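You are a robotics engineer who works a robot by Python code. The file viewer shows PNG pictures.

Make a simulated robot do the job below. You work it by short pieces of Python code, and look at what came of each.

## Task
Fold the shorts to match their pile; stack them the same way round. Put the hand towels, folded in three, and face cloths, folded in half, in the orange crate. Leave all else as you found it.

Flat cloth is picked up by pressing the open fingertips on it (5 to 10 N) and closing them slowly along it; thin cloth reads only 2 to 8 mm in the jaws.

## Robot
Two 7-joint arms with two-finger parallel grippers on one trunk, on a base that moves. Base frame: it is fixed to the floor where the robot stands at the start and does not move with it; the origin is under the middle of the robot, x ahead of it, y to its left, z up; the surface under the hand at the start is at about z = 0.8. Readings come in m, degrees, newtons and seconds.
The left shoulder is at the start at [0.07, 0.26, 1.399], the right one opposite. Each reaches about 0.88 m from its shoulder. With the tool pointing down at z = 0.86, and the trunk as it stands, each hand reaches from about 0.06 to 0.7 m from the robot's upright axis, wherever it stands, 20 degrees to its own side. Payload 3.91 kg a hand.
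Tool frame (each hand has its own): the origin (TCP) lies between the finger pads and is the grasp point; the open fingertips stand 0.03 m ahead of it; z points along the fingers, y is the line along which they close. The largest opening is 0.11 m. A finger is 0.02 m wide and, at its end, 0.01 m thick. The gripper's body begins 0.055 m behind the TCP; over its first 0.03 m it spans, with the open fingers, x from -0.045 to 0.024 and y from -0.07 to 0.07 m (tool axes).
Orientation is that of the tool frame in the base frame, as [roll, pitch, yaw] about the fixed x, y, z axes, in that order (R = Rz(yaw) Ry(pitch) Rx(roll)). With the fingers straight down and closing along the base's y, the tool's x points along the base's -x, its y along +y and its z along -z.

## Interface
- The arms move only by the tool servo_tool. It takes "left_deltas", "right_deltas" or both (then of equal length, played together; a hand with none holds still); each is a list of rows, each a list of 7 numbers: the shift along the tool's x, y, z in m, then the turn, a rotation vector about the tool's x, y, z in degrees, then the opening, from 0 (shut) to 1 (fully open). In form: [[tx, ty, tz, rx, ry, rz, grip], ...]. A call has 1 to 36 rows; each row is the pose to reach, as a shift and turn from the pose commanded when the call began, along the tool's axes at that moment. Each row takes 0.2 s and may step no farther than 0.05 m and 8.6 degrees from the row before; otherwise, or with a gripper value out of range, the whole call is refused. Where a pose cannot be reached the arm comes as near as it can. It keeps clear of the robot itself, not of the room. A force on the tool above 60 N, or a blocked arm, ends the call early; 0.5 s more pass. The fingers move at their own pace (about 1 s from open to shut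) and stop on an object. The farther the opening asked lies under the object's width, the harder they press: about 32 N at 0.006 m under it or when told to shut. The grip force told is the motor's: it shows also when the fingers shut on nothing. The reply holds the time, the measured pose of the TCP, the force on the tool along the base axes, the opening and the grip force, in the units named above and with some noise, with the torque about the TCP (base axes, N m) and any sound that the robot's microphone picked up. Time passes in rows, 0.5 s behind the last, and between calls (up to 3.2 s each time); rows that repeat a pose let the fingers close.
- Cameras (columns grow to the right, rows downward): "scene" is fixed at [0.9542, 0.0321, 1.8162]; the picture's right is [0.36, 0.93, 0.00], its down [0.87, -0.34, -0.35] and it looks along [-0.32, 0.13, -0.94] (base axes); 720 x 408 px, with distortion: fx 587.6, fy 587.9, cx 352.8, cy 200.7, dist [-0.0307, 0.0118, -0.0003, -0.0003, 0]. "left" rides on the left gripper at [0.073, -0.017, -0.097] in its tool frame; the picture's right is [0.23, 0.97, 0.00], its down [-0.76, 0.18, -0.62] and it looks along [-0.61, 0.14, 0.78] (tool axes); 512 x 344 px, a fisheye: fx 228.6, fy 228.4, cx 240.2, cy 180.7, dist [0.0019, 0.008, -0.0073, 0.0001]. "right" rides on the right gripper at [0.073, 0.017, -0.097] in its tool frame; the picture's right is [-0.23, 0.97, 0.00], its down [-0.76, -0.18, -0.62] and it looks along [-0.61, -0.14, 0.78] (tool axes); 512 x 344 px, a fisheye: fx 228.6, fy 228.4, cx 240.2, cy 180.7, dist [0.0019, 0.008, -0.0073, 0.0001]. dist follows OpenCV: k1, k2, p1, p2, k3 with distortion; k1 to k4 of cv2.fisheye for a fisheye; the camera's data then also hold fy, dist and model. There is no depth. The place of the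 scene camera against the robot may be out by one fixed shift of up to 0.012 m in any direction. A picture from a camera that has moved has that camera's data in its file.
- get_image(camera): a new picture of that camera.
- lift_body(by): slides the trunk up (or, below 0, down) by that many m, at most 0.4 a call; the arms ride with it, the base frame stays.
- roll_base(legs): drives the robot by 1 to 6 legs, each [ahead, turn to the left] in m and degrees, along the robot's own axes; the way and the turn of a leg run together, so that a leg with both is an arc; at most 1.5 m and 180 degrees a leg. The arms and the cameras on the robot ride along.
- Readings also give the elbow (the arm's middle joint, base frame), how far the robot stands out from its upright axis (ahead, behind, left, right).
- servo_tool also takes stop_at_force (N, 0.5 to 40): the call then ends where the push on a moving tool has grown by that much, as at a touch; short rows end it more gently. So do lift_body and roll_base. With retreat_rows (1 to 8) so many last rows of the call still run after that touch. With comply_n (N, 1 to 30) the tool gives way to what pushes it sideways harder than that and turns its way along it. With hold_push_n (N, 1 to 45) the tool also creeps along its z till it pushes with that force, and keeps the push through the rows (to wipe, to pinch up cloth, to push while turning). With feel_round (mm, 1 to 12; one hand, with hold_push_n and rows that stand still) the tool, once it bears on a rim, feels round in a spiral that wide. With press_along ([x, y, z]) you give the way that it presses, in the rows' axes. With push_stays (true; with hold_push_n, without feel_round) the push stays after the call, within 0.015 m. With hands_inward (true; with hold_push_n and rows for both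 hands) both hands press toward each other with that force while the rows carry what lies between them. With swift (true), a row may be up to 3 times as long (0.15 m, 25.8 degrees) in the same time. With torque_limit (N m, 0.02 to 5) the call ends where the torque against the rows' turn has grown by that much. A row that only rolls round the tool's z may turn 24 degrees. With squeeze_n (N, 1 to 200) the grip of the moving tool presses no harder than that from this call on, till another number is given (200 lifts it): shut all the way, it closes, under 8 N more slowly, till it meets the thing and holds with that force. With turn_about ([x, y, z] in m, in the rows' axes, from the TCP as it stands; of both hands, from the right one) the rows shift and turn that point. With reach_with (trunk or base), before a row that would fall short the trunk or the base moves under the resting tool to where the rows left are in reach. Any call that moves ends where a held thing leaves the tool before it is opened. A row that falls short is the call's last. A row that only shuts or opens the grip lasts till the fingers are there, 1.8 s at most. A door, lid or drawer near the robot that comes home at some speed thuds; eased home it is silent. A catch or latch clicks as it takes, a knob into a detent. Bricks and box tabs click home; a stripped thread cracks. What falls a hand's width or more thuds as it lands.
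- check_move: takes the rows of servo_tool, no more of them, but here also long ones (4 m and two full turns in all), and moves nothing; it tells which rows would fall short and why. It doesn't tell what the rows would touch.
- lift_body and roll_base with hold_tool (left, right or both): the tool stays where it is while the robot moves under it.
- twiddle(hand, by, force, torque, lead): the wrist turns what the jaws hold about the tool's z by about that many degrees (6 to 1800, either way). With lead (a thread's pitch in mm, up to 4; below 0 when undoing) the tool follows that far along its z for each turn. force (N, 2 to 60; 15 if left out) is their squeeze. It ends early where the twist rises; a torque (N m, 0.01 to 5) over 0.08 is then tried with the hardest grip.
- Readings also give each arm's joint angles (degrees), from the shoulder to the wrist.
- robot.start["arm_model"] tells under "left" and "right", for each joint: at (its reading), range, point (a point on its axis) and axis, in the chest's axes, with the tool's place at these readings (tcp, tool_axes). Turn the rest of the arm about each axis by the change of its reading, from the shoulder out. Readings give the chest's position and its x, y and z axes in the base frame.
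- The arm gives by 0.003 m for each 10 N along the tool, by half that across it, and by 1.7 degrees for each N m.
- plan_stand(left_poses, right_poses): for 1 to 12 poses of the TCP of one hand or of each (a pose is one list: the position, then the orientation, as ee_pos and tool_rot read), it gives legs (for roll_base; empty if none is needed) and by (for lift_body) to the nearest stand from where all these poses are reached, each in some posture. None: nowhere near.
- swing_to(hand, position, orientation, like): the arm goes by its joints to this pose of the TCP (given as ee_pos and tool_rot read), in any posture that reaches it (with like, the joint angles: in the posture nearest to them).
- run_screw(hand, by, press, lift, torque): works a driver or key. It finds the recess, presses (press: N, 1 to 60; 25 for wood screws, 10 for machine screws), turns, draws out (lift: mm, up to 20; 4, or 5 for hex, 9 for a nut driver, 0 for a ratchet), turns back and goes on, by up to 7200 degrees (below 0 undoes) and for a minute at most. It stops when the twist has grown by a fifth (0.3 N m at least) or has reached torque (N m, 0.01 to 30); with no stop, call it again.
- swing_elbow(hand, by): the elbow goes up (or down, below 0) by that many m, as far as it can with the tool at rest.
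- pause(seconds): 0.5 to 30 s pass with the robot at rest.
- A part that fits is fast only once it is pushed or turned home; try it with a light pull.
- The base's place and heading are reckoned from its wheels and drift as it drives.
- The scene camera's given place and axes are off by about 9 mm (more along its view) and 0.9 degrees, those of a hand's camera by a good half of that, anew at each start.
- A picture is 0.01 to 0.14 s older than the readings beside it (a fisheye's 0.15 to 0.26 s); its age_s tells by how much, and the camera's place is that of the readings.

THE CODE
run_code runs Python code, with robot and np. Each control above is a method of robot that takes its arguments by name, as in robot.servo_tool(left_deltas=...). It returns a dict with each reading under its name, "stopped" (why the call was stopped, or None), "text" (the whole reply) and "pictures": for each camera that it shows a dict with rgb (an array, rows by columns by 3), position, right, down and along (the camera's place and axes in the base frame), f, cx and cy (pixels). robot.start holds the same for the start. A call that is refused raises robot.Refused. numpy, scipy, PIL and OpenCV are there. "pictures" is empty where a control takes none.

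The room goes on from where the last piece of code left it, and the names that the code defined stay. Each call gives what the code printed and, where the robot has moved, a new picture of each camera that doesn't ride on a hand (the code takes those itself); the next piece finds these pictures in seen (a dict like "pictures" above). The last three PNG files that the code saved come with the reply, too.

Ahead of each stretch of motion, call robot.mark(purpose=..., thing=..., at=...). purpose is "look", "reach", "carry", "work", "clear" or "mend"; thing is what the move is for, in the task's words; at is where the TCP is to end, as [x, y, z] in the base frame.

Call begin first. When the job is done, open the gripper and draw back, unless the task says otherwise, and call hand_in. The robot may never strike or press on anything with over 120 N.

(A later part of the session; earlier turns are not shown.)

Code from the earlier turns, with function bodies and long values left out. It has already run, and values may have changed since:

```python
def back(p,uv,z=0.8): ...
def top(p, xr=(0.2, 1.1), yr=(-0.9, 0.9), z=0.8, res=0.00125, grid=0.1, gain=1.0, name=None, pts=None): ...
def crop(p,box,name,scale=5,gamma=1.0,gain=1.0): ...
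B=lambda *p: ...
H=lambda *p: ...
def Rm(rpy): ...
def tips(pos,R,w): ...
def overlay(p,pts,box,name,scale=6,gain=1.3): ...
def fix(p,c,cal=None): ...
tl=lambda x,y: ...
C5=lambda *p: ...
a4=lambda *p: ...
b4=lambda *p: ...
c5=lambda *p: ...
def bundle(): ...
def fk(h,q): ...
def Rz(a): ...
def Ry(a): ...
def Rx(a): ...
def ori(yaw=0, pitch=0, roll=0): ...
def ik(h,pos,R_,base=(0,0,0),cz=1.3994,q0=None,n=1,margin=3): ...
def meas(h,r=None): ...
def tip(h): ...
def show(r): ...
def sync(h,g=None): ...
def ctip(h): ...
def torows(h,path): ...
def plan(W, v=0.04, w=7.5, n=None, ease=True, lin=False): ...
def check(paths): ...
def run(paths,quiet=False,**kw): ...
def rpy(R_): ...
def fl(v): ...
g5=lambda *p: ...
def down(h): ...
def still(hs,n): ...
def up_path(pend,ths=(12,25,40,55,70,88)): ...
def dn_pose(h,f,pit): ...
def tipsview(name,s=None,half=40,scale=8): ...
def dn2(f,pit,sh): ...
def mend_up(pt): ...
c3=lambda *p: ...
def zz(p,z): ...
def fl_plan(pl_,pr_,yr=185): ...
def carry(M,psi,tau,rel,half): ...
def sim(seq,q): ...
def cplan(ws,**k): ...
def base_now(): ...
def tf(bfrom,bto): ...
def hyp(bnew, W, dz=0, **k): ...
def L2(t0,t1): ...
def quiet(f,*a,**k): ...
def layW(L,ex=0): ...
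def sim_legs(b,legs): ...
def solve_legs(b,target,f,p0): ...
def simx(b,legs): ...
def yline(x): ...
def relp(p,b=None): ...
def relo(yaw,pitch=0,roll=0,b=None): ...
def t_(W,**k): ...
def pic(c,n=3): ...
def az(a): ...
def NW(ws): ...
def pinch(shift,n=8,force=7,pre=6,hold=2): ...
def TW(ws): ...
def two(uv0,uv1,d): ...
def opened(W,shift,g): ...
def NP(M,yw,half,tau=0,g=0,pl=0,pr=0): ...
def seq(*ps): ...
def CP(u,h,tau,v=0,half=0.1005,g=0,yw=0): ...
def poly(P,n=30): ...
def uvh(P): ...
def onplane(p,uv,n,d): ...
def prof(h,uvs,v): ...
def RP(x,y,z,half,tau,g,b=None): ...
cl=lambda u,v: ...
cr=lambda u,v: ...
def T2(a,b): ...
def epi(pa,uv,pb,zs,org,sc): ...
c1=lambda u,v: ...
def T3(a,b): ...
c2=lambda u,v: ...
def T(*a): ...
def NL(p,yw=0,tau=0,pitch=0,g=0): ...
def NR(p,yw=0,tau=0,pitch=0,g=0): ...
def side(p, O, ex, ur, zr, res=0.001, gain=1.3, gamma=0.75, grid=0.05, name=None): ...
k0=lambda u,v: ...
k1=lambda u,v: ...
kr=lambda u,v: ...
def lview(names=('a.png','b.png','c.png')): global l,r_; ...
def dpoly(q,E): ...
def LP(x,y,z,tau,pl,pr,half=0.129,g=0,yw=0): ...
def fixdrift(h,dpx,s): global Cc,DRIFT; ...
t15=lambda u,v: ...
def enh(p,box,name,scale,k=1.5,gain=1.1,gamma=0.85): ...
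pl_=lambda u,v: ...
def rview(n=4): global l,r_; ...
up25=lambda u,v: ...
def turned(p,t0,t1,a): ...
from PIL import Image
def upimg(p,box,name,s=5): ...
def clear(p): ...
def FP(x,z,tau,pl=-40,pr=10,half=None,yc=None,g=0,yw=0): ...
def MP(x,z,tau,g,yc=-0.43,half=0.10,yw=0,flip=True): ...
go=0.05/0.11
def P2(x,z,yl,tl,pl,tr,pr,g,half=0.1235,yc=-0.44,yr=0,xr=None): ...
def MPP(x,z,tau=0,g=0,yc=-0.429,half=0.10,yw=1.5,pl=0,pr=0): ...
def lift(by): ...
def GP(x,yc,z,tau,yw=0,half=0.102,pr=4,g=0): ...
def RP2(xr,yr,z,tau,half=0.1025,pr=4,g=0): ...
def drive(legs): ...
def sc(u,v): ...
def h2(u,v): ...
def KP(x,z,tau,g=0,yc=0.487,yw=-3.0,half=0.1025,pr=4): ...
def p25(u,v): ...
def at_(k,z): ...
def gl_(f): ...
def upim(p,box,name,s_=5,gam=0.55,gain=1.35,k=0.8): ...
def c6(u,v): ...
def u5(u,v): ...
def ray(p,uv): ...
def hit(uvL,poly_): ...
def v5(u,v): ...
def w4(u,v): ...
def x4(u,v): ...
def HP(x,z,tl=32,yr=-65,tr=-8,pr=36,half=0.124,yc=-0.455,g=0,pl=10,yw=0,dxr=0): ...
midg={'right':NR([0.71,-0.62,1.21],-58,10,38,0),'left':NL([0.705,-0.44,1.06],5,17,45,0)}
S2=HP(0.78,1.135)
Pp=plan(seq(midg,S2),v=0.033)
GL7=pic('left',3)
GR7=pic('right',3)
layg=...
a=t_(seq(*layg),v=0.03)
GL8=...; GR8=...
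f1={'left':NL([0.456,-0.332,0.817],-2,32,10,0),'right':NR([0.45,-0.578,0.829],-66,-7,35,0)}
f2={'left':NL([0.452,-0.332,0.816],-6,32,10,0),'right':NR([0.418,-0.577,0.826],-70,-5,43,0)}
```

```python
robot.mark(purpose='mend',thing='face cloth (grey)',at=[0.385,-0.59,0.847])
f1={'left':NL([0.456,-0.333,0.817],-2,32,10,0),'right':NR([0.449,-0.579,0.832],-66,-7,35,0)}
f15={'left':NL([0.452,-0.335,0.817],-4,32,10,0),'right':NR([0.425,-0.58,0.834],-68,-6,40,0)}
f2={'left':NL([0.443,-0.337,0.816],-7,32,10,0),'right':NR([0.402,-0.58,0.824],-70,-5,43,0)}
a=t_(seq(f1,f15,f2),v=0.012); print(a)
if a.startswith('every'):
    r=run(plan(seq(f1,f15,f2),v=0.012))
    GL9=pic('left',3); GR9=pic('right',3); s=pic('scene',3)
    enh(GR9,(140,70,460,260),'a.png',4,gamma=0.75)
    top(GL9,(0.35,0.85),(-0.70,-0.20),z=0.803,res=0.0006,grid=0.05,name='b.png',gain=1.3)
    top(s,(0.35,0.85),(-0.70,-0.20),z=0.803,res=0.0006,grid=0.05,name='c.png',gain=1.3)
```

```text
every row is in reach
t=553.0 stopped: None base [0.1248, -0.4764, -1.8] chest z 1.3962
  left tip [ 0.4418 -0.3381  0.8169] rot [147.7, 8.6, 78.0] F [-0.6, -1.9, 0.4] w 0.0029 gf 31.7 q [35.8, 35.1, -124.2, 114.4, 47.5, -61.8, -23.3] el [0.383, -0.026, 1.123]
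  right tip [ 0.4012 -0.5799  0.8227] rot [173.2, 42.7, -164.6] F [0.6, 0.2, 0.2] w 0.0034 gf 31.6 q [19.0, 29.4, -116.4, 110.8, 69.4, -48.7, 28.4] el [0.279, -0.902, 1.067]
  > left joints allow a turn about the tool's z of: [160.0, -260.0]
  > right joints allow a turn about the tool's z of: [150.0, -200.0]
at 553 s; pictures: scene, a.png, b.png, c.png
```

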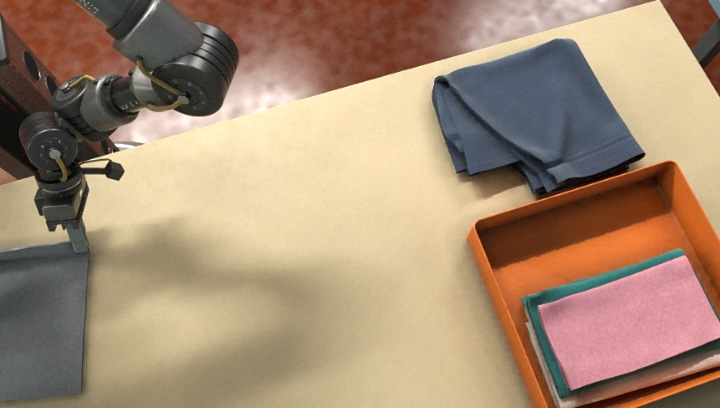

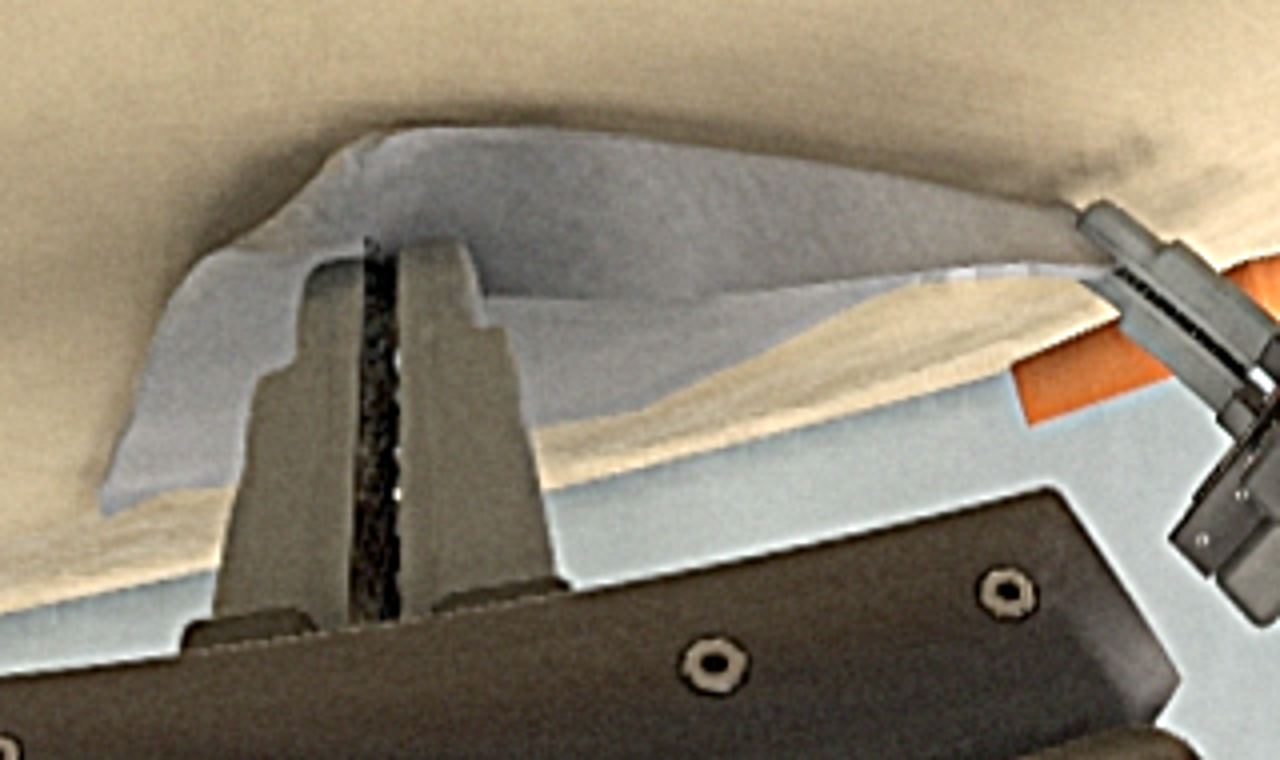

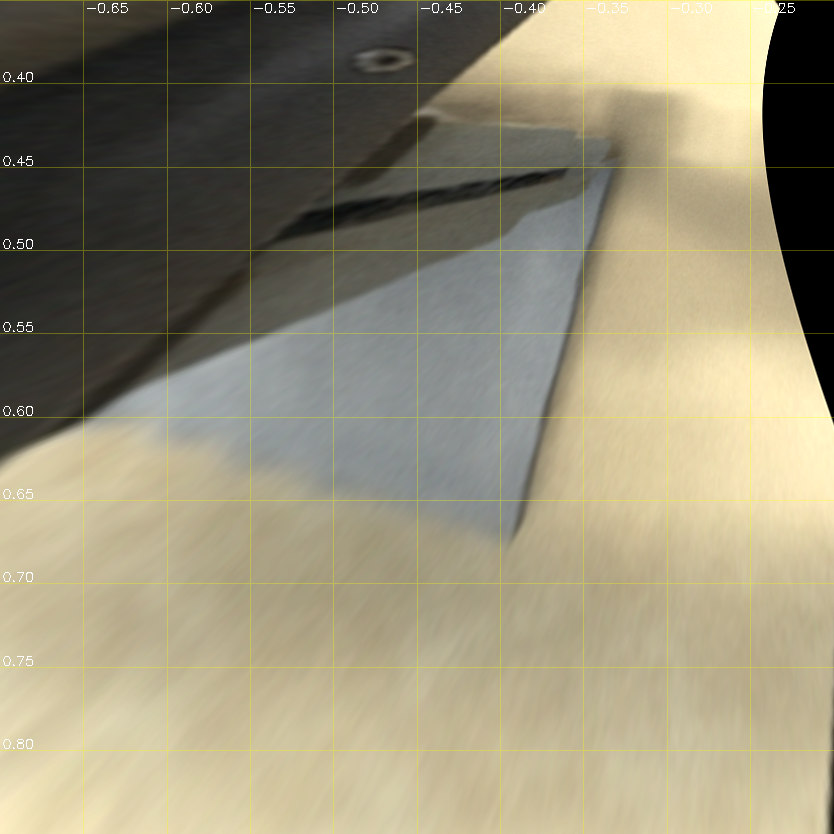

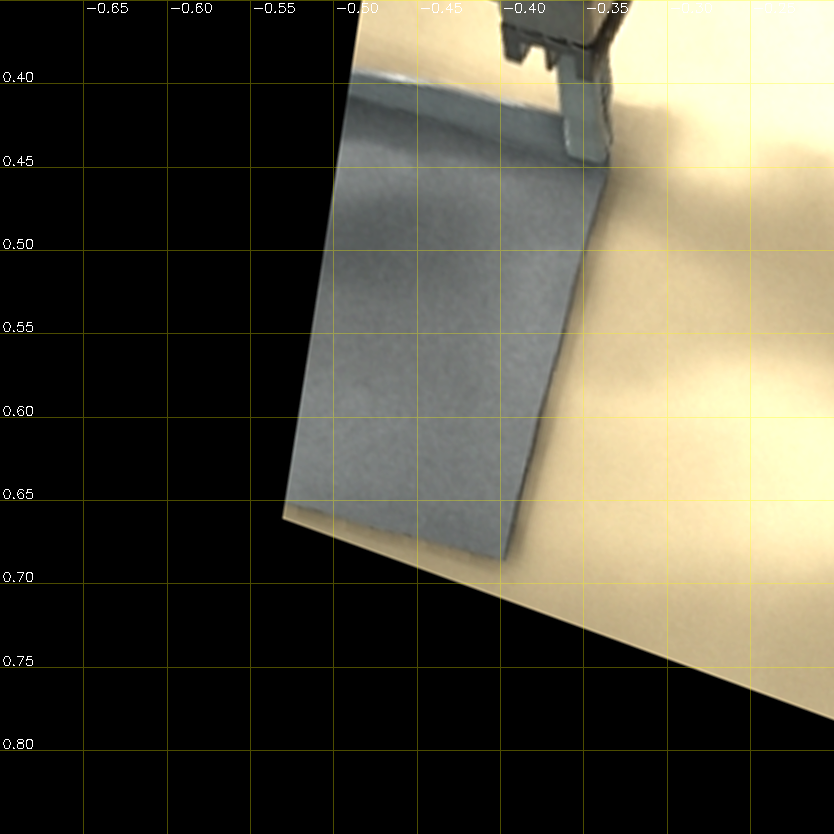

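```python
robot.mark(purpose='clear',thing='face cloth (grey)',at=[0.46,-0.59,0.93])
relg=[{'left':NL([0.440,-0.337,0.818],-7,32,10,0.07),'right':NR([0.400,-0.580,0.827],-70,-5,43,0.07)},
      {'left':NL([0.436,-0.336,0.821],-7,32,10,0.15),'right':NR([0.397,-0.581,0.831],-70,-5,43,0.15)},
      {'left':NL([0.429,-0.334,0.826],-7,31,10,0.21),'right':NR([0.394,-0.582,0.837],-70,-5,42,0.21)},
      {'left':NL([0.421,-0.332,0.834],-7,30,10,0.25),'right':NR([0.392,-0.583,0.846],-69,-5,40,0.25)}]
o1={'left':NL([0.425,-0.335,0.865],-8,22,8,0.33),'right':NR([0.405,-0.586,0.875],-60,-3,30,0.33)}
o2={'left':NL([0.49,-0.372,0.905],-12,8,3,go),'right':NR([0.465,-0.592,0.905],-25,0,8,go)}
a=t_(seq(*relg,o1,o2)); print(a)
if a.startswith('every'):
    r=run({h_:[q[h_] for q in relg] for h_ in ('left','right')},quiet=True)
    r=run(plan(seq(o1,o2),v=0.03))
    GL10=pic('left',3); GR10=pic('right',3); s=pic('scene',3)
    top(GL10,(0.30,0.76),(-0.73,-0.27),z=0.803,res=0.00055,grid=0.05,name='a.png',gain=1.3)
    top(GR10,(0.30,0.76),(-0.73,-0.27),z=0.803,res=0.00055,grid=0.05,name='b.png',gain=1.3)
    top(s,(0.30,0.76),(-0.73,-0.27),z=0.803,res=0.00055,grid=0.05,name='c.png',gain=1.3)
```

```text
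every row is in reach
t=559.2 stopped: None base [0.1248, -0.4764, -1.8] chest z 1.3959
  left tip [ 0.4898 -0.3727  0.9052] rot [172.0, 2.7, 77.7] F [-0.3, -0.7, 0.5] w 0.0503 gf 0.0 q [-7.1, -8.5, -11.9, 119.8, -23.5, -107.7, -68.1] el [0.183, -0.279, 1.022]
  right tip [ 0.4642 -0.592   0.9037] rot [179.7, 7.9, -115.3] F [-0.4, -1.0, 0.5] w 0.0492 gf 0.1 q [68.6, 20.1, -109.4, 118.4, -67.3, -33.9, 116.8] el [0.518, -0.851, 1.253]
  > left joints allow a turn about the tool's z of: [0.0, -30.0]
  > right joints allow a turn about the tool's z of: [50.0, -290.0]
at 559 s; pictures: scene, a.png, b.png, c.png
```

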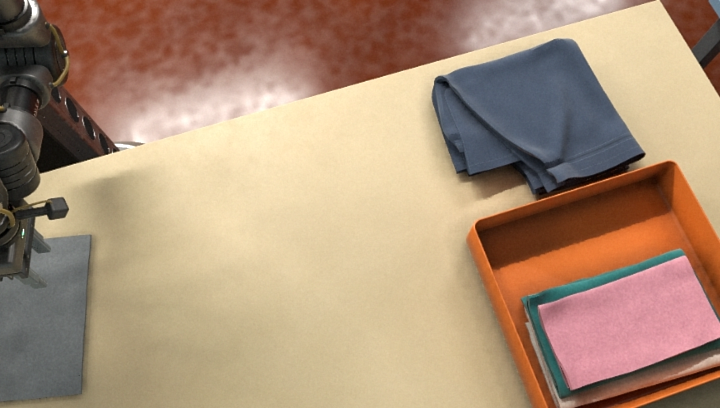

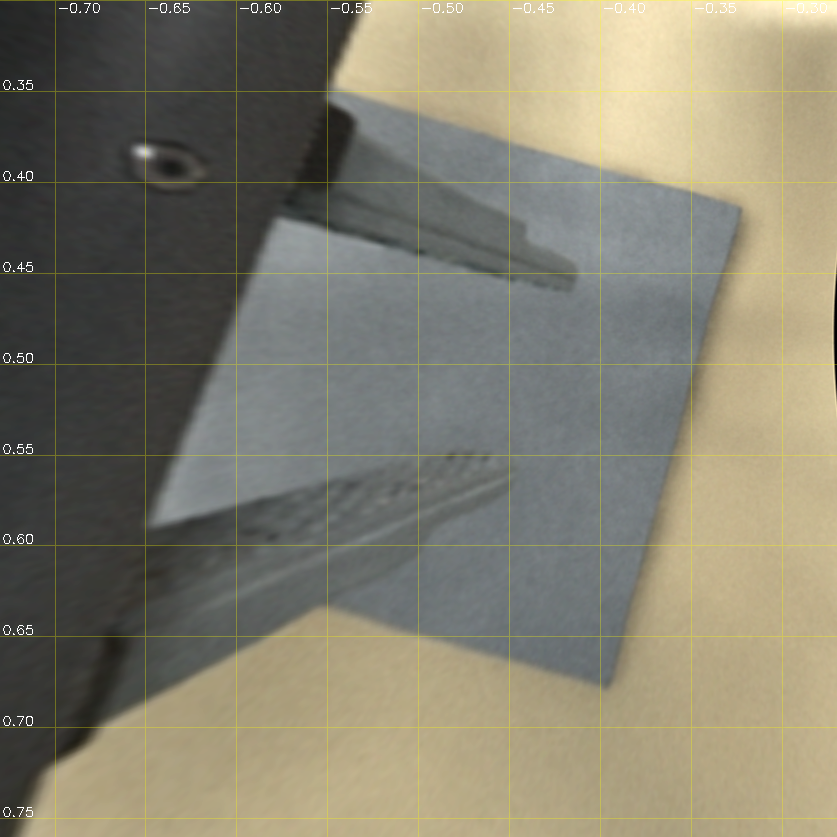

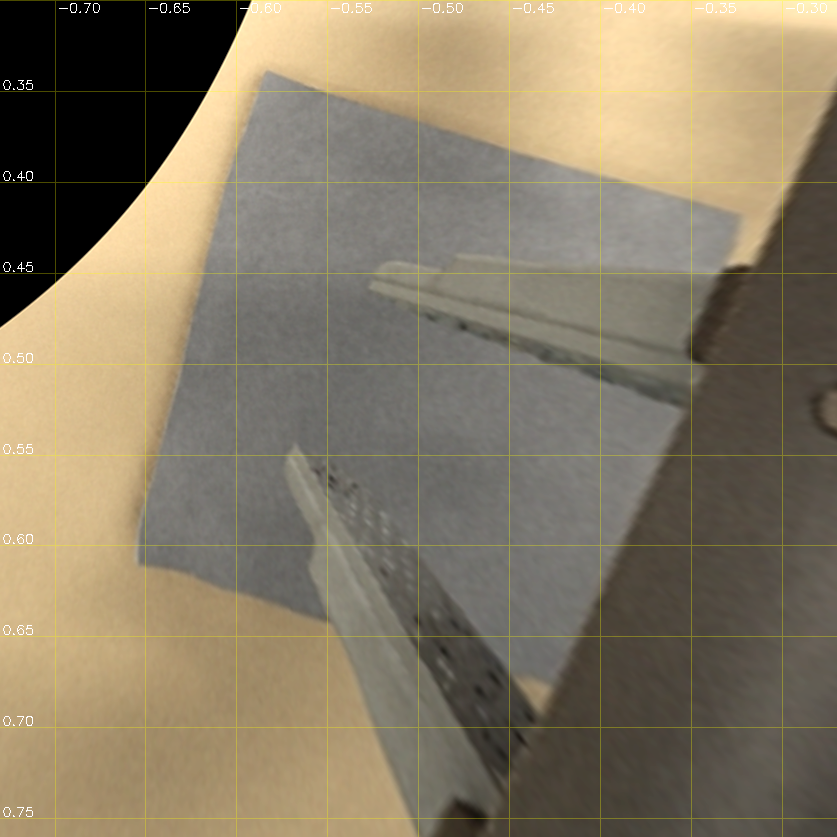

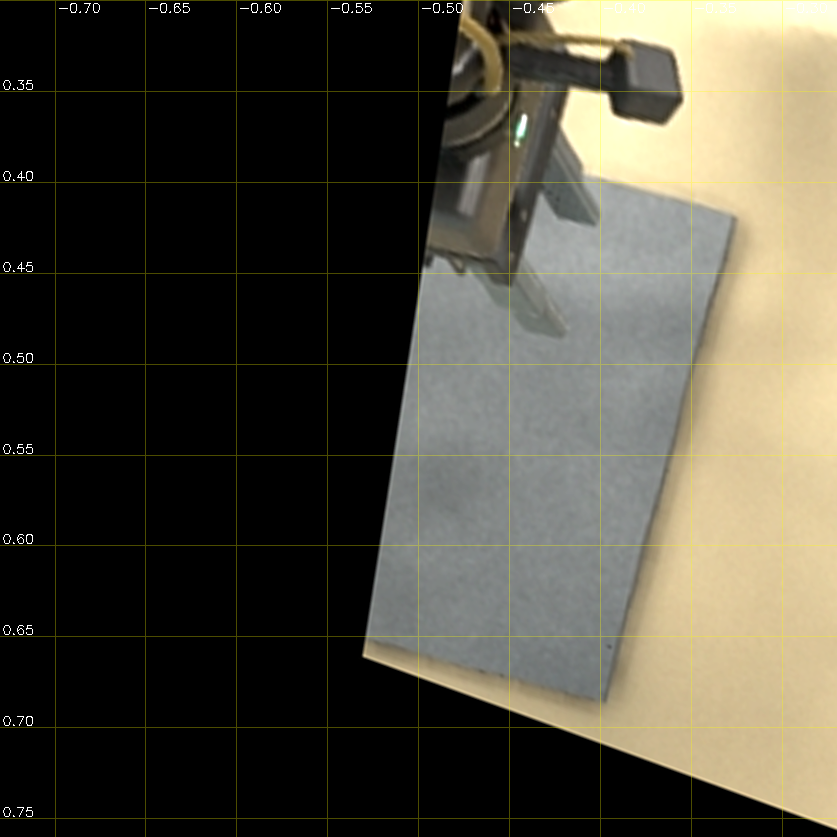

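```python
def QP(z,g=go,tau=0,pr=0,pl=0): return MPP(0.511,z,tau=tau,g=g,yc=-0.4885,half=0.10,yw=-15.3,pr=pr,pl=pl)
print(QP(0.8)['left'][0],QP(0.8)['right'][0])
check(plan(seq(QP(0.86),QP(0.795))))
check(plan(seq(QP(0.86),QP(0.805),QP(0.95),RP2(0.57,0.03,1.06,38,half=0.1,pr=0))))
```

```text
[ 0.5373873  -0.39204426  0.8       ] [ 0.4846127  -0.58495574  0.8       ]
6 rows: every row is in reach
16 rows: left hand would fall short: row 8, 9, 10, 11, 12 (row 8: joint 6 at its end (1 is at the shoulder); short by 0.027 m and 0.0 degrees; another posture of the arm reaches the last pose; with reach_with the robot looks for a place from which the rows are in reach)
at 559 s; pictures: scene
```

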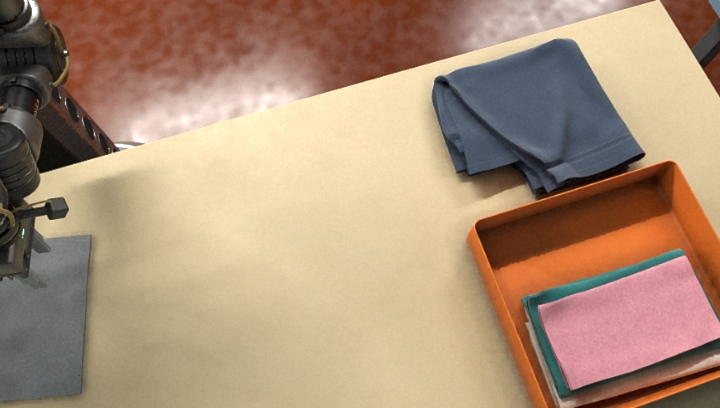

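```python
def R3(xr,z,tau,yr=0.035): return RP2(xr,yr,z,tau,half=0.1005,pr=0)
l1=QP(0.87,0,tau=6); l2=QP(0.935,0,tau=18); l3=MPP(0.57,1.0,tau=32,yc=-0.48,half=0.1005,yw=-10); l4=R3(0.57,1.05,40)
check(plan(seq(QP(0.86),QP(0.805),l1,l2,l3,l4)))
check(plan(seq(QP(0.86),l2,l3,l4,R3(0.69,0.98,44),R3(0.62,0.92,43),R3(0.56,0.855,43),R3(0.51,0.89,42),R3(0.47,0.97,32))))
```

```text
15 rows: every row is in reach
24 rows: every row is in reach
at 559 s; pictures: scene
```

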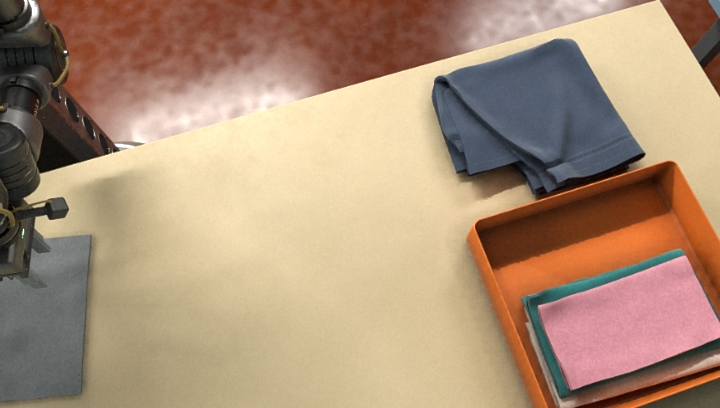

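```python
robot.mark(purpose='reach',thing='face cloth (grey)',at=[0.485,-0.585,0.835])
r=run(plan(seq(QP(0.86)),v=0.025))
GL11=pic('left',3); GR11=pic('right',3)
pts=[list(QP(0.803)['left'][0]),list(QP(0.803)['right'][0])]
top(GL11,(0.32,0.72),(-0.69,-0.29),z=0.803,res=0.0005,grid=0.05,name='a.png',gain=1.3,pts=pts)
top(GR11,(0.32,0.72),(-0.69,-0.29),z=0.803,res=0.0005,grid=0.05,name='b.png',gain=1.3,pts=pts)
```

```text
t=560.5 stopped: None base [0.1248, -0.4764, -1.8] chest z 1.3959
  left tip [ 0.5366 -0.3931  0.8598] rot [-179.9, -0.1, 74.8] F [0.1, -0.3, 0.5] w 0.0503 gf 0.2 q [4.3, -8.0, -15.0, 99.2, -23.7, -106.9, -65.0] el [0.258, -0.28, 1.026]
  right tip [ 0.4842 -0.5857  0.858 ] rot [179.7, -0.2, -105.5] F [-0.5, -0.9, 0.7] w 0.0492 gf 0.0 q [66.7, 12.7, -111.7, 102.6, -68.5, -27.6, 102.7] el [0.523, -0.803, 1.237]
  > left joints allow a turn about the tool's z of: [10.0, -30.0]
  > right joints allow a turn about the tool's z of: [70.0, -280.0]
at 561 s; pictures: scene, a.png, b.png
```

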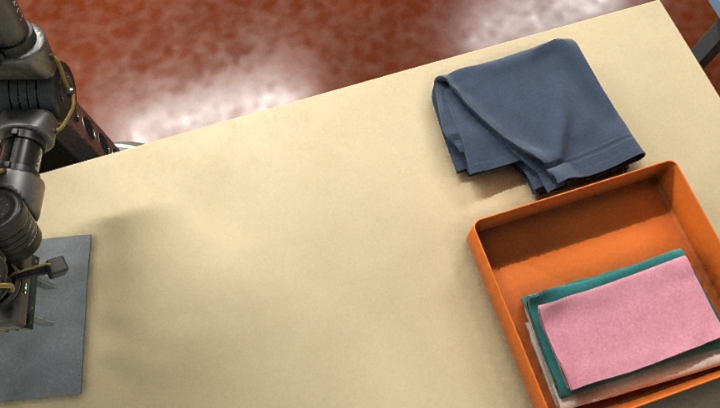

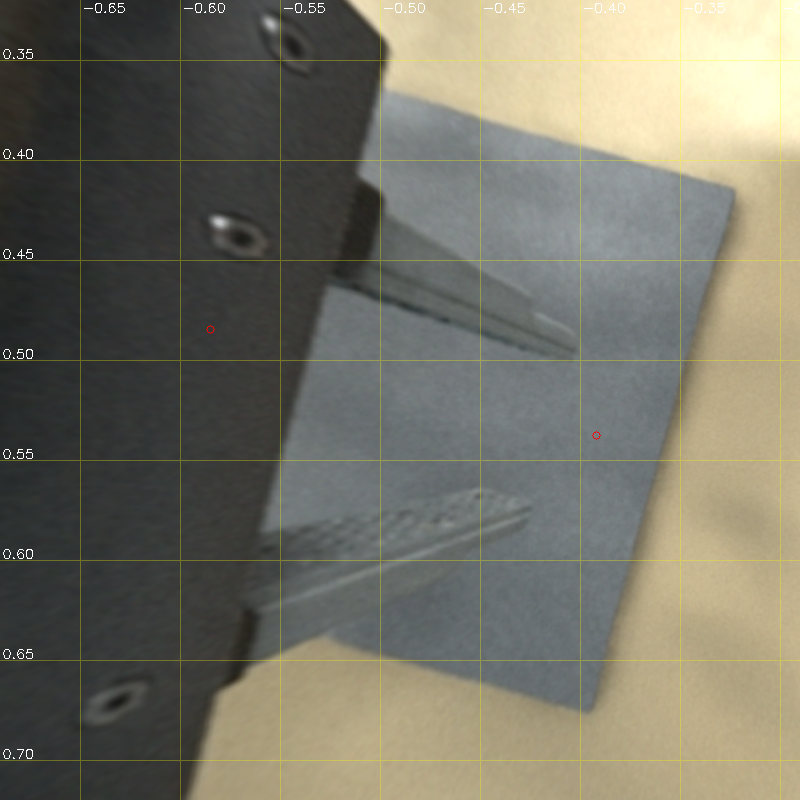

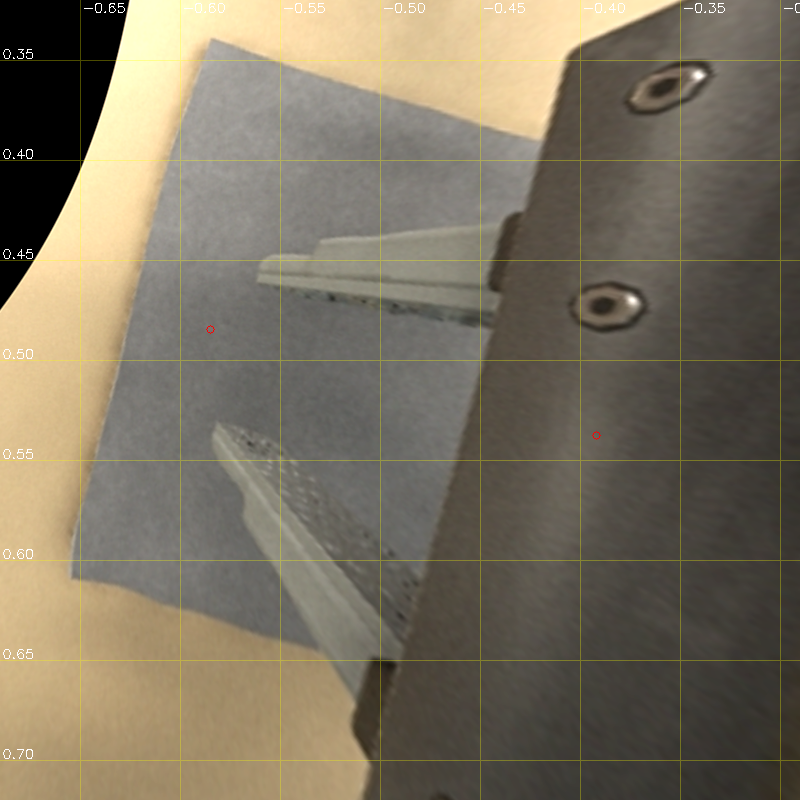

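```python
r=run(plan(seq(QP(0.8065)),v=0.02),quiet=True)
r=pinch({'left':0,'right':0},n=8,force=7,pre=4,hold=3)
GL12=pic('left',3); GR12=pic('right',3)
Image.fromarray(GL12['rgb']).resize((1024,688),Image.LANCZOS).save('a.png')
Image.fromarray(GR12['rgb']).resize((1024,688),Image.LANCZOS).save('b.png')
```

```text
t=572.6 stopped: None base [0.1248, -0.4764, -1.8] chest z 1.3957
  left tip [ 0.5374 -0.3938  0.8039] rot [179.9, -0.3, 74.9] F [0.8, -0.7, 7.5] w 0.006 gf 5.6 q [5.3, -4.1, -18.9, 89.3, -23.4, -96.1, -60.8] el [0.264, -0.256, 1.023]
  right tip [ 0.4834 -0.5845  0.8039] rot [179.9, 0.1, -105.3] F [-1.4, -0.9, 5.9] w 0.0066 gf 5.0 q [61.3, 11.9, -114.1, 93.2, -61.0, -29.4, 93.1] el [0.507, -0.798, 1.204]
  > left joints allow a turn about the tool's z of: [150.0, -310.0]
  > right joints allow a turn about the tool's z of: [90.0, -280.0]
at 573 s; pictures: scene, a.png, b.png
```

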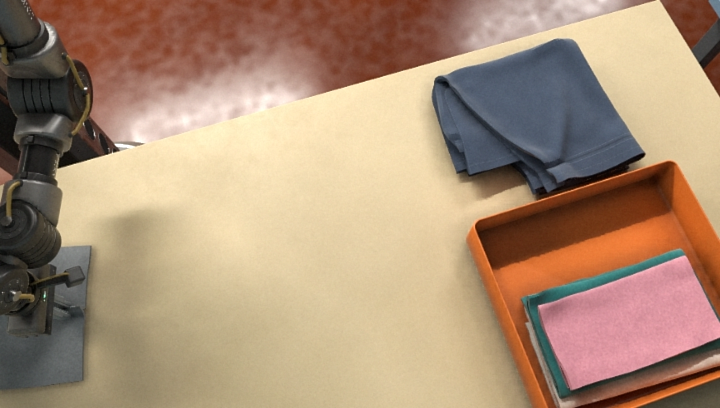

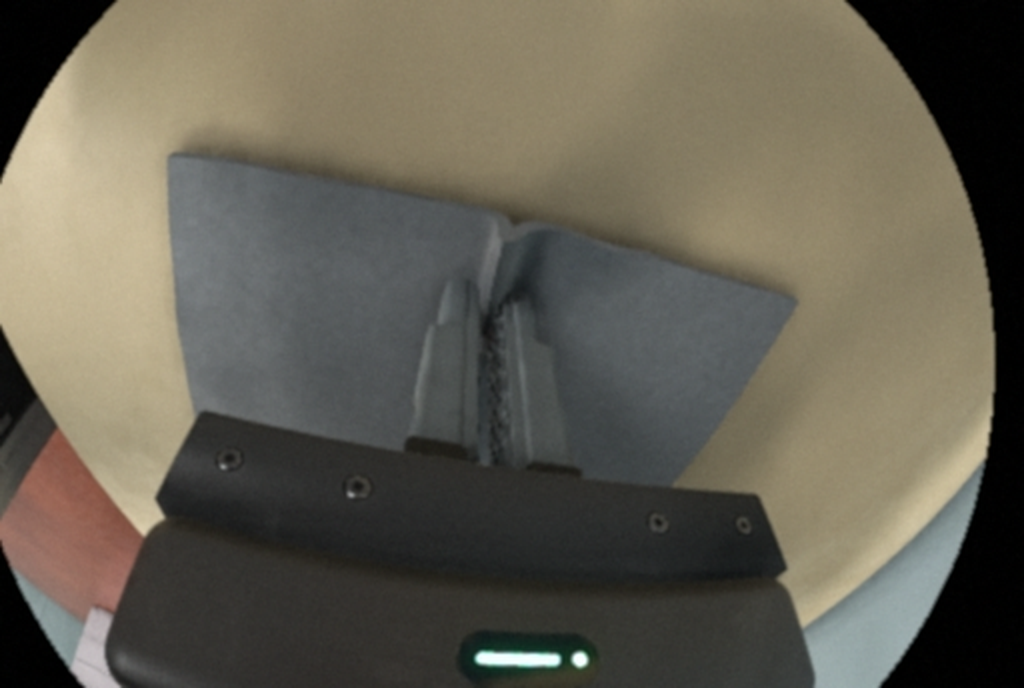

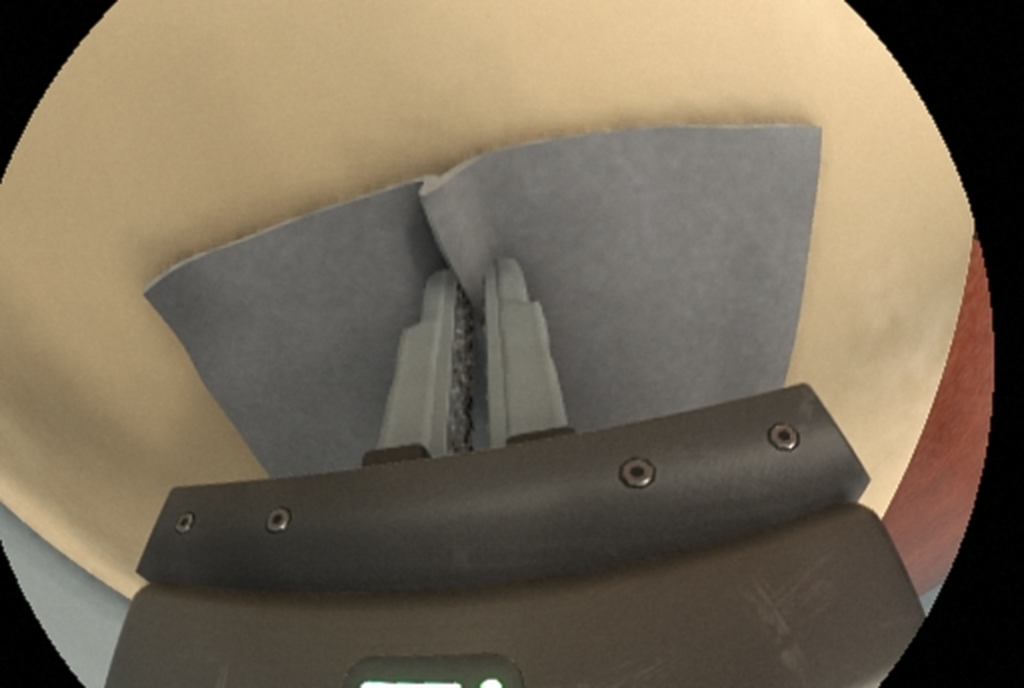

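```python
robot.mark(purpose='work',thing='face cloth (grey)',at=[0.67,-0.56,1.07])
l0=QP(0.835,0,tau=1)
Wq=seq(l0,l1,l2,l3,l4)
a=t_(Wq,v=0.025); print(a)
if a.startswith('every'):
    r=run(plan(Wq,v=0.025))
    GL13=pic('left',3); GR13=pic('right',3)
    Image.fromarray(GL13['rgb']).resize((1024,688),Image.LANCZOS).save('a.png')
    Image.fromarray(GR13['rgb']).resize((1024,688),Image.LANCZOS).save('b.png')
    b=base_now()
    legs=solve_legs(b,np.array([0.28,0.44,-2]),lambda p:[[p[0],0],[0.08,84],[p[1],0],[0.22,p[2]]],[-0.2,0.7,-84])
```

```text
every row is in reach
t=576.7 stopped: None base [0.1248, -0.4764, -1.8] chest z 1.3947
  left tip [ 0.6995 -0.357   1.0473] rot [139.9, 0.1, 88.2] F [-0.2, -0.9, 0.4] w 0.0055 gf 4.5 q [19.8, 5.5, -21.8, 115.5, -28.8, -95.2, -39.0] el [0.357, -0.197, 1.049]
  right tip [ 0.693  -0.5594  1.0474] rot [-140.2, -0.1, -91.9] F [-0.4, -0.8, -0.3] w 0.0059 gf 3.6 q [98.6, 0.3, -126.3, 107.2, -64.4, -40.1, 107.9] el [0.563, -0.726, 1.433]
  > left joints allow a turn about the tool's z of: [150.0, -250.0]
  > right joints allow a turn about the tool's z of: [70.0, -290.0]
[[-0.1549, 0.0], [0.08, 84.0], [0.742, 0.0], [0.22, -84.2]] [(np.float64(-0.03), np.float64(-0.472), np.float64(-1.8)), (np.float64(0.026), np.float64(-0.424), np.float64(82.2)), (np.float64(0.126), np.float64(0.311), np.float64(82.2)), (np.float64(0.28), np.float64(0.44), np.float64(-2.0))]
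at 577 s; pictures: scene, a.png, b.png
```

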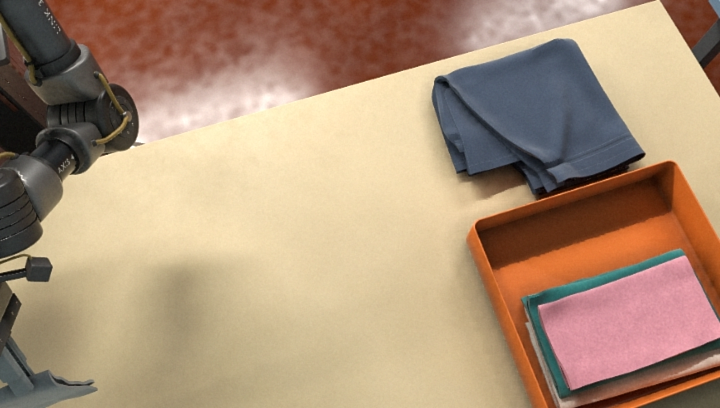

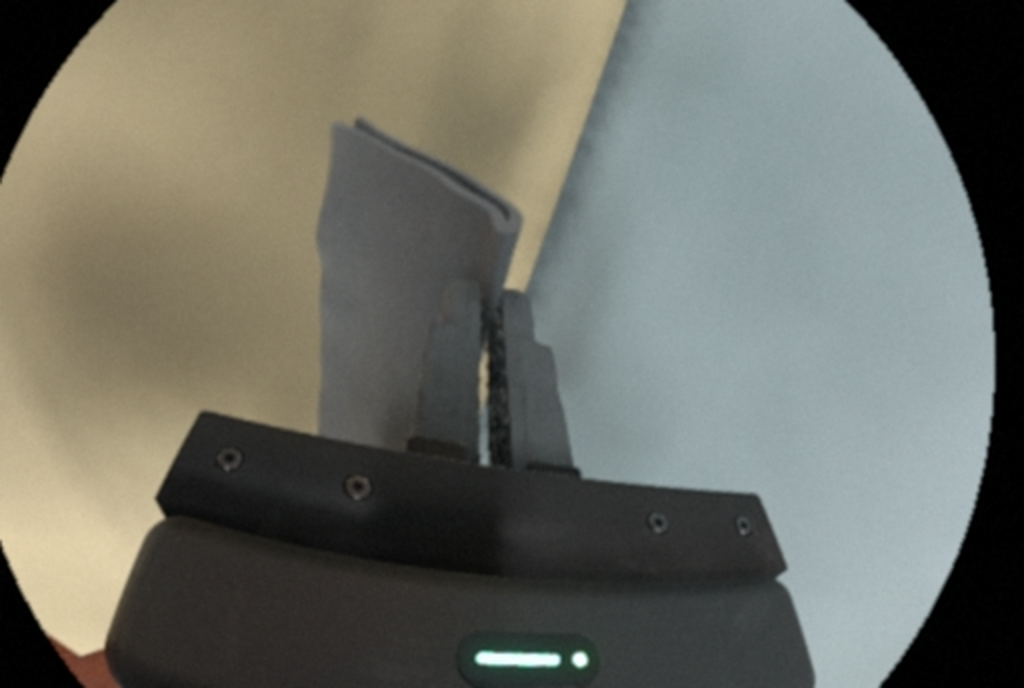

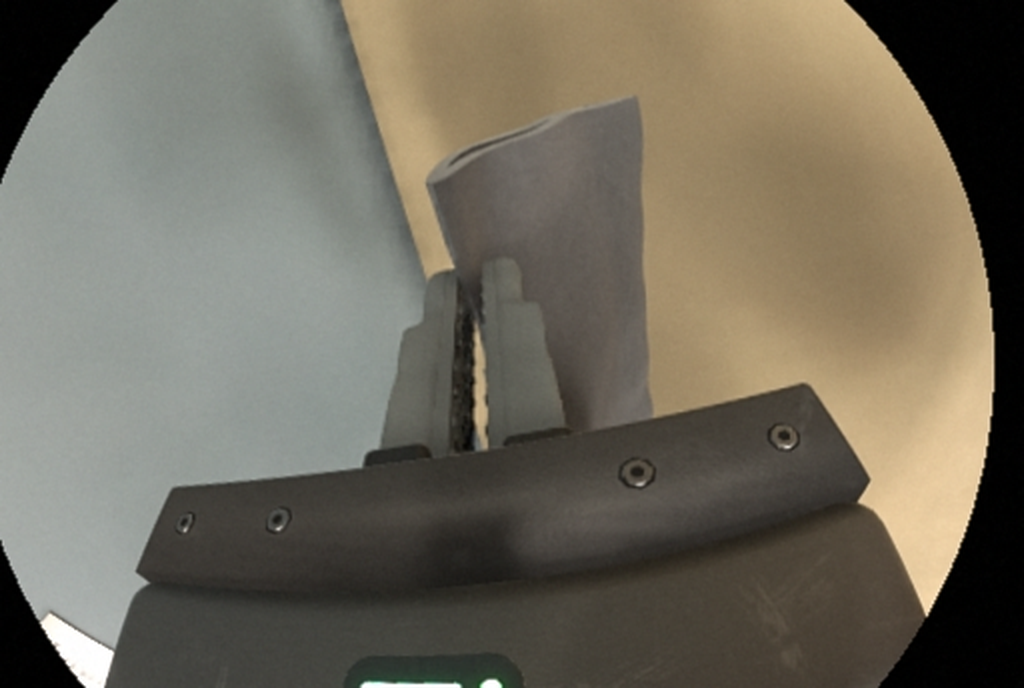

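```python
legs=solve_legs(b,np.array([0.272,0.435,-2]),lambda p:[[p[0],0],[0.08,84],[p[1],0],[0.22,p[2]]],[-0.2,0.7,-84])
robot.mark(purpose='carry',thing='face cloth (grey)',at=[0.80,0.38,0.88])
r=drive(legs)
s=pic('scene',4)
tipsview('a.png',s)
```

```text
[[-0.1622, 0.0], [0.08, 84.0], [0.7367, 0.0], [0.22, -84.2]] [(np.float64(-0.037), np.float64(-0.471), np.float64(-1.8)), (np.float64(0.018), np.float64(-0.424), np.float64(82.2)), (np.float64(0.118), np.float64(0.306), np.float64(82.2)), (np.float64(0.272), np.float64(0.435), np.float64(-2.0))]
t=589.5 stopped: None base [0.294, 0.4477, -3.1] chest z 1.3947
  left tip [0.8702 0.5537 1.0468] rot [140.2, 0.2, 87.1] F [-0.1, -1.1, 0.7] w 0.0056 gf 4.0 q [19.5, 5.1, -21.3, 115.5, -28.7, -95.4, -39.7] el [0.53, 0.718, 1.048]
  right tip [0.861  0.3517 1.0467] rot [-140.0, -0.4, -92.9] F [-0.3, -0.6, -0.2] w 0.004 gf 31.9 q [98.4, 0.1, -126.2, 107.0, -64.8, -40.3, 107.9] el [0.727, 0.189, 1.432]
at 590 s; pictures: scene, a.png
```

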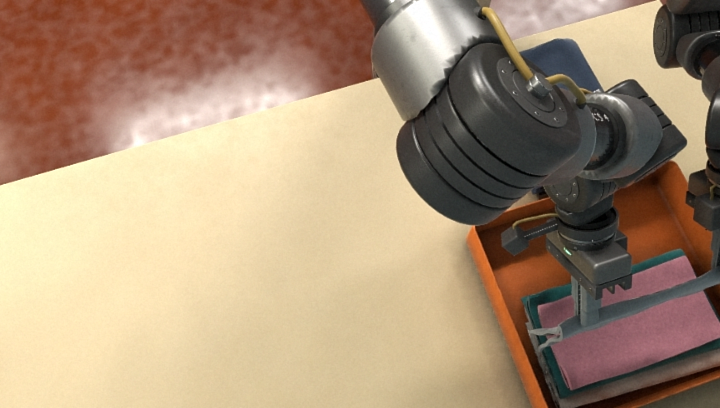

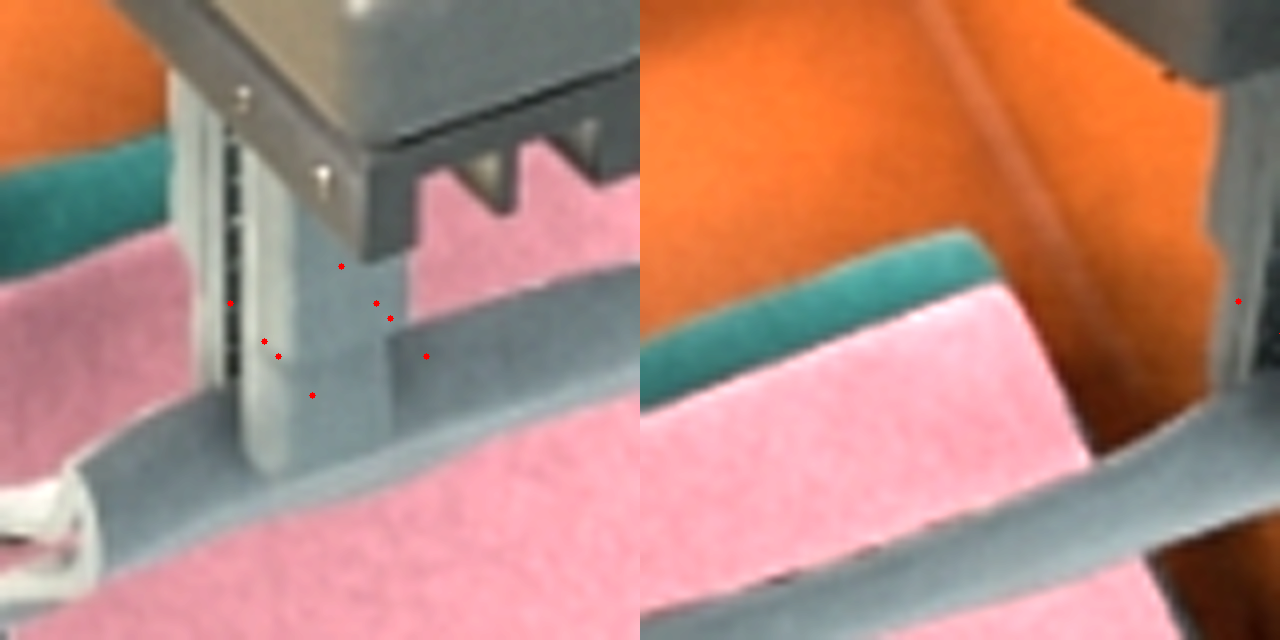

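```python
fixdrift('right',(-4.4,11.0),s)
s=pic('scene',4); GL14=pic('left',3); GR14=pic('right',3)
Image.fromarray(GR14['rgb']).resize((1024,688),Image.LANCZOS).save('a.png')
Image.fromarray(GL14['rgb']).resize((1024,688),Image.LANCZOS).save('b.png')
crop(s,(510,240,720,408),'c.png',5)
```

```text
drift [ 0.0698 -0.0079  0.    ] Cc [0.8312 0.5004 0.804 ]
at 590 s; pictures: a.png, b.png, c.png
```

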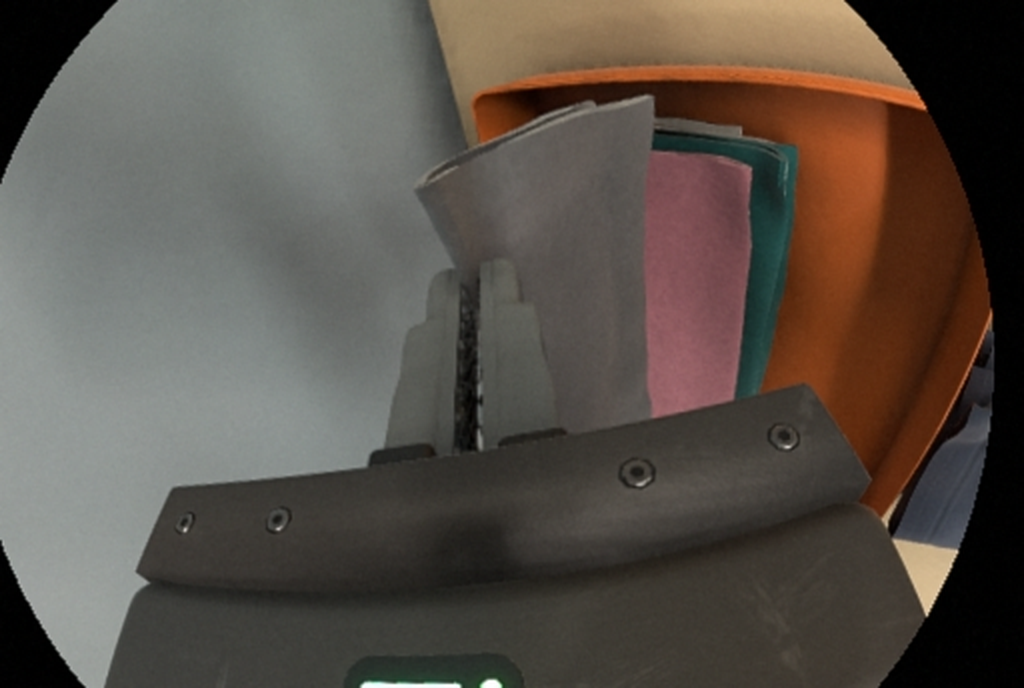

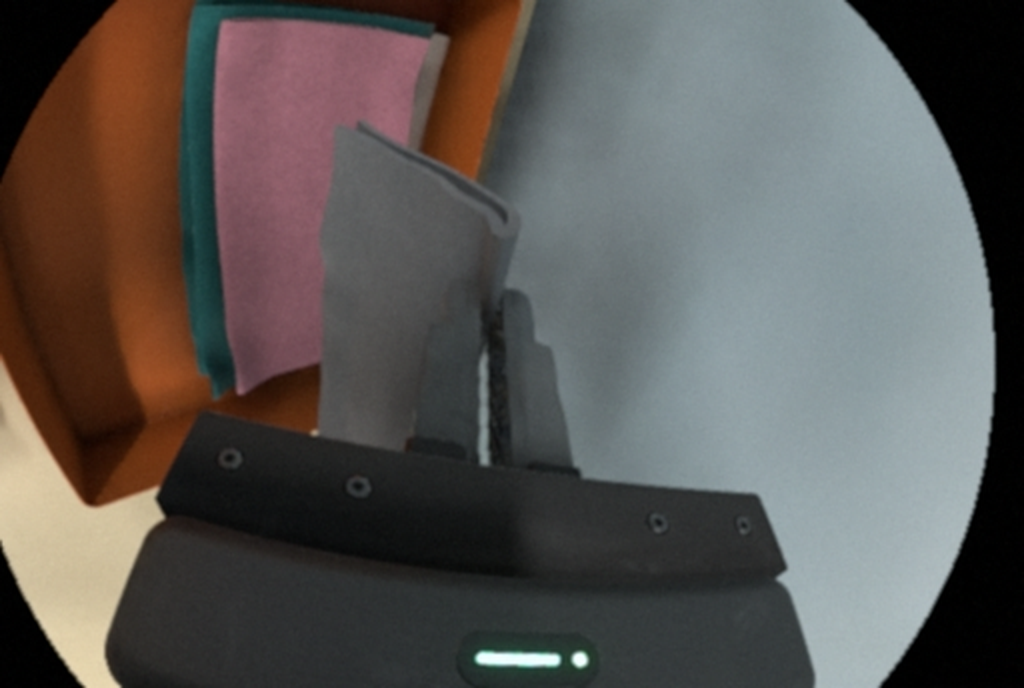

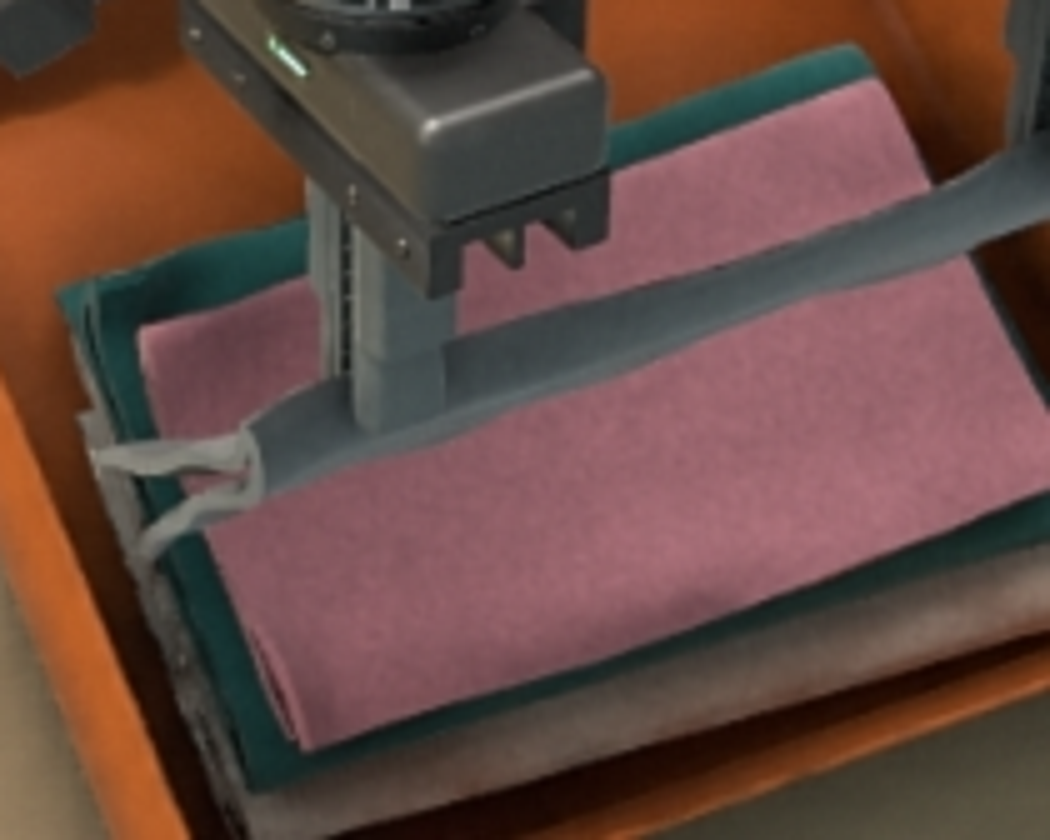

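```python
print('near flap',T((s,sc(92,455)),(GR14,h2(653,97))))
print('far flap',T((s,sc(138,562)),(GR14,h2(593,101))))
print('pink near right',T((s,sc(140,330)),(GR14,h2(751,169)),(GL14,h2(239,393))))
print('pink near left',T((s,sc(876,79)),(GL14,h2(222,21))))
print('pink far right',back(s,[sc(305,750)],0.838),' far left',back(GL14,[h2(431,39)],0.838))
print(tip('left'),tip('right'))
```

```text
near flap (array([0.8446, 0.3141, 0.9222]), [[0.8, -0.0], [0.3, -1.1]])
far flap (array([0.8774, 0.3139, 0.9202]), [[1.0, -0.1], [0.3, -1.3]])
pink near right (array([0.812 , 0.3668, 0.8554]), [[0.8, -0.0], [1.4, -0.9], [0.7, -0.1]])
pink near left (array([0.8223, 0.6399, 0.8443]), [[-0.5, -0.4], [0.7, -0.3]])
pink far right [[0.94841543 0.36085941 0.838     ]]  far left [[0.96913919 0.63169461 0.838     ]]
[0.87017463 0.5537481  1.04675163] [0.86095082 0.35166415 1.04671923]
at 590 s; pictures: none, as the robot has not moved
```

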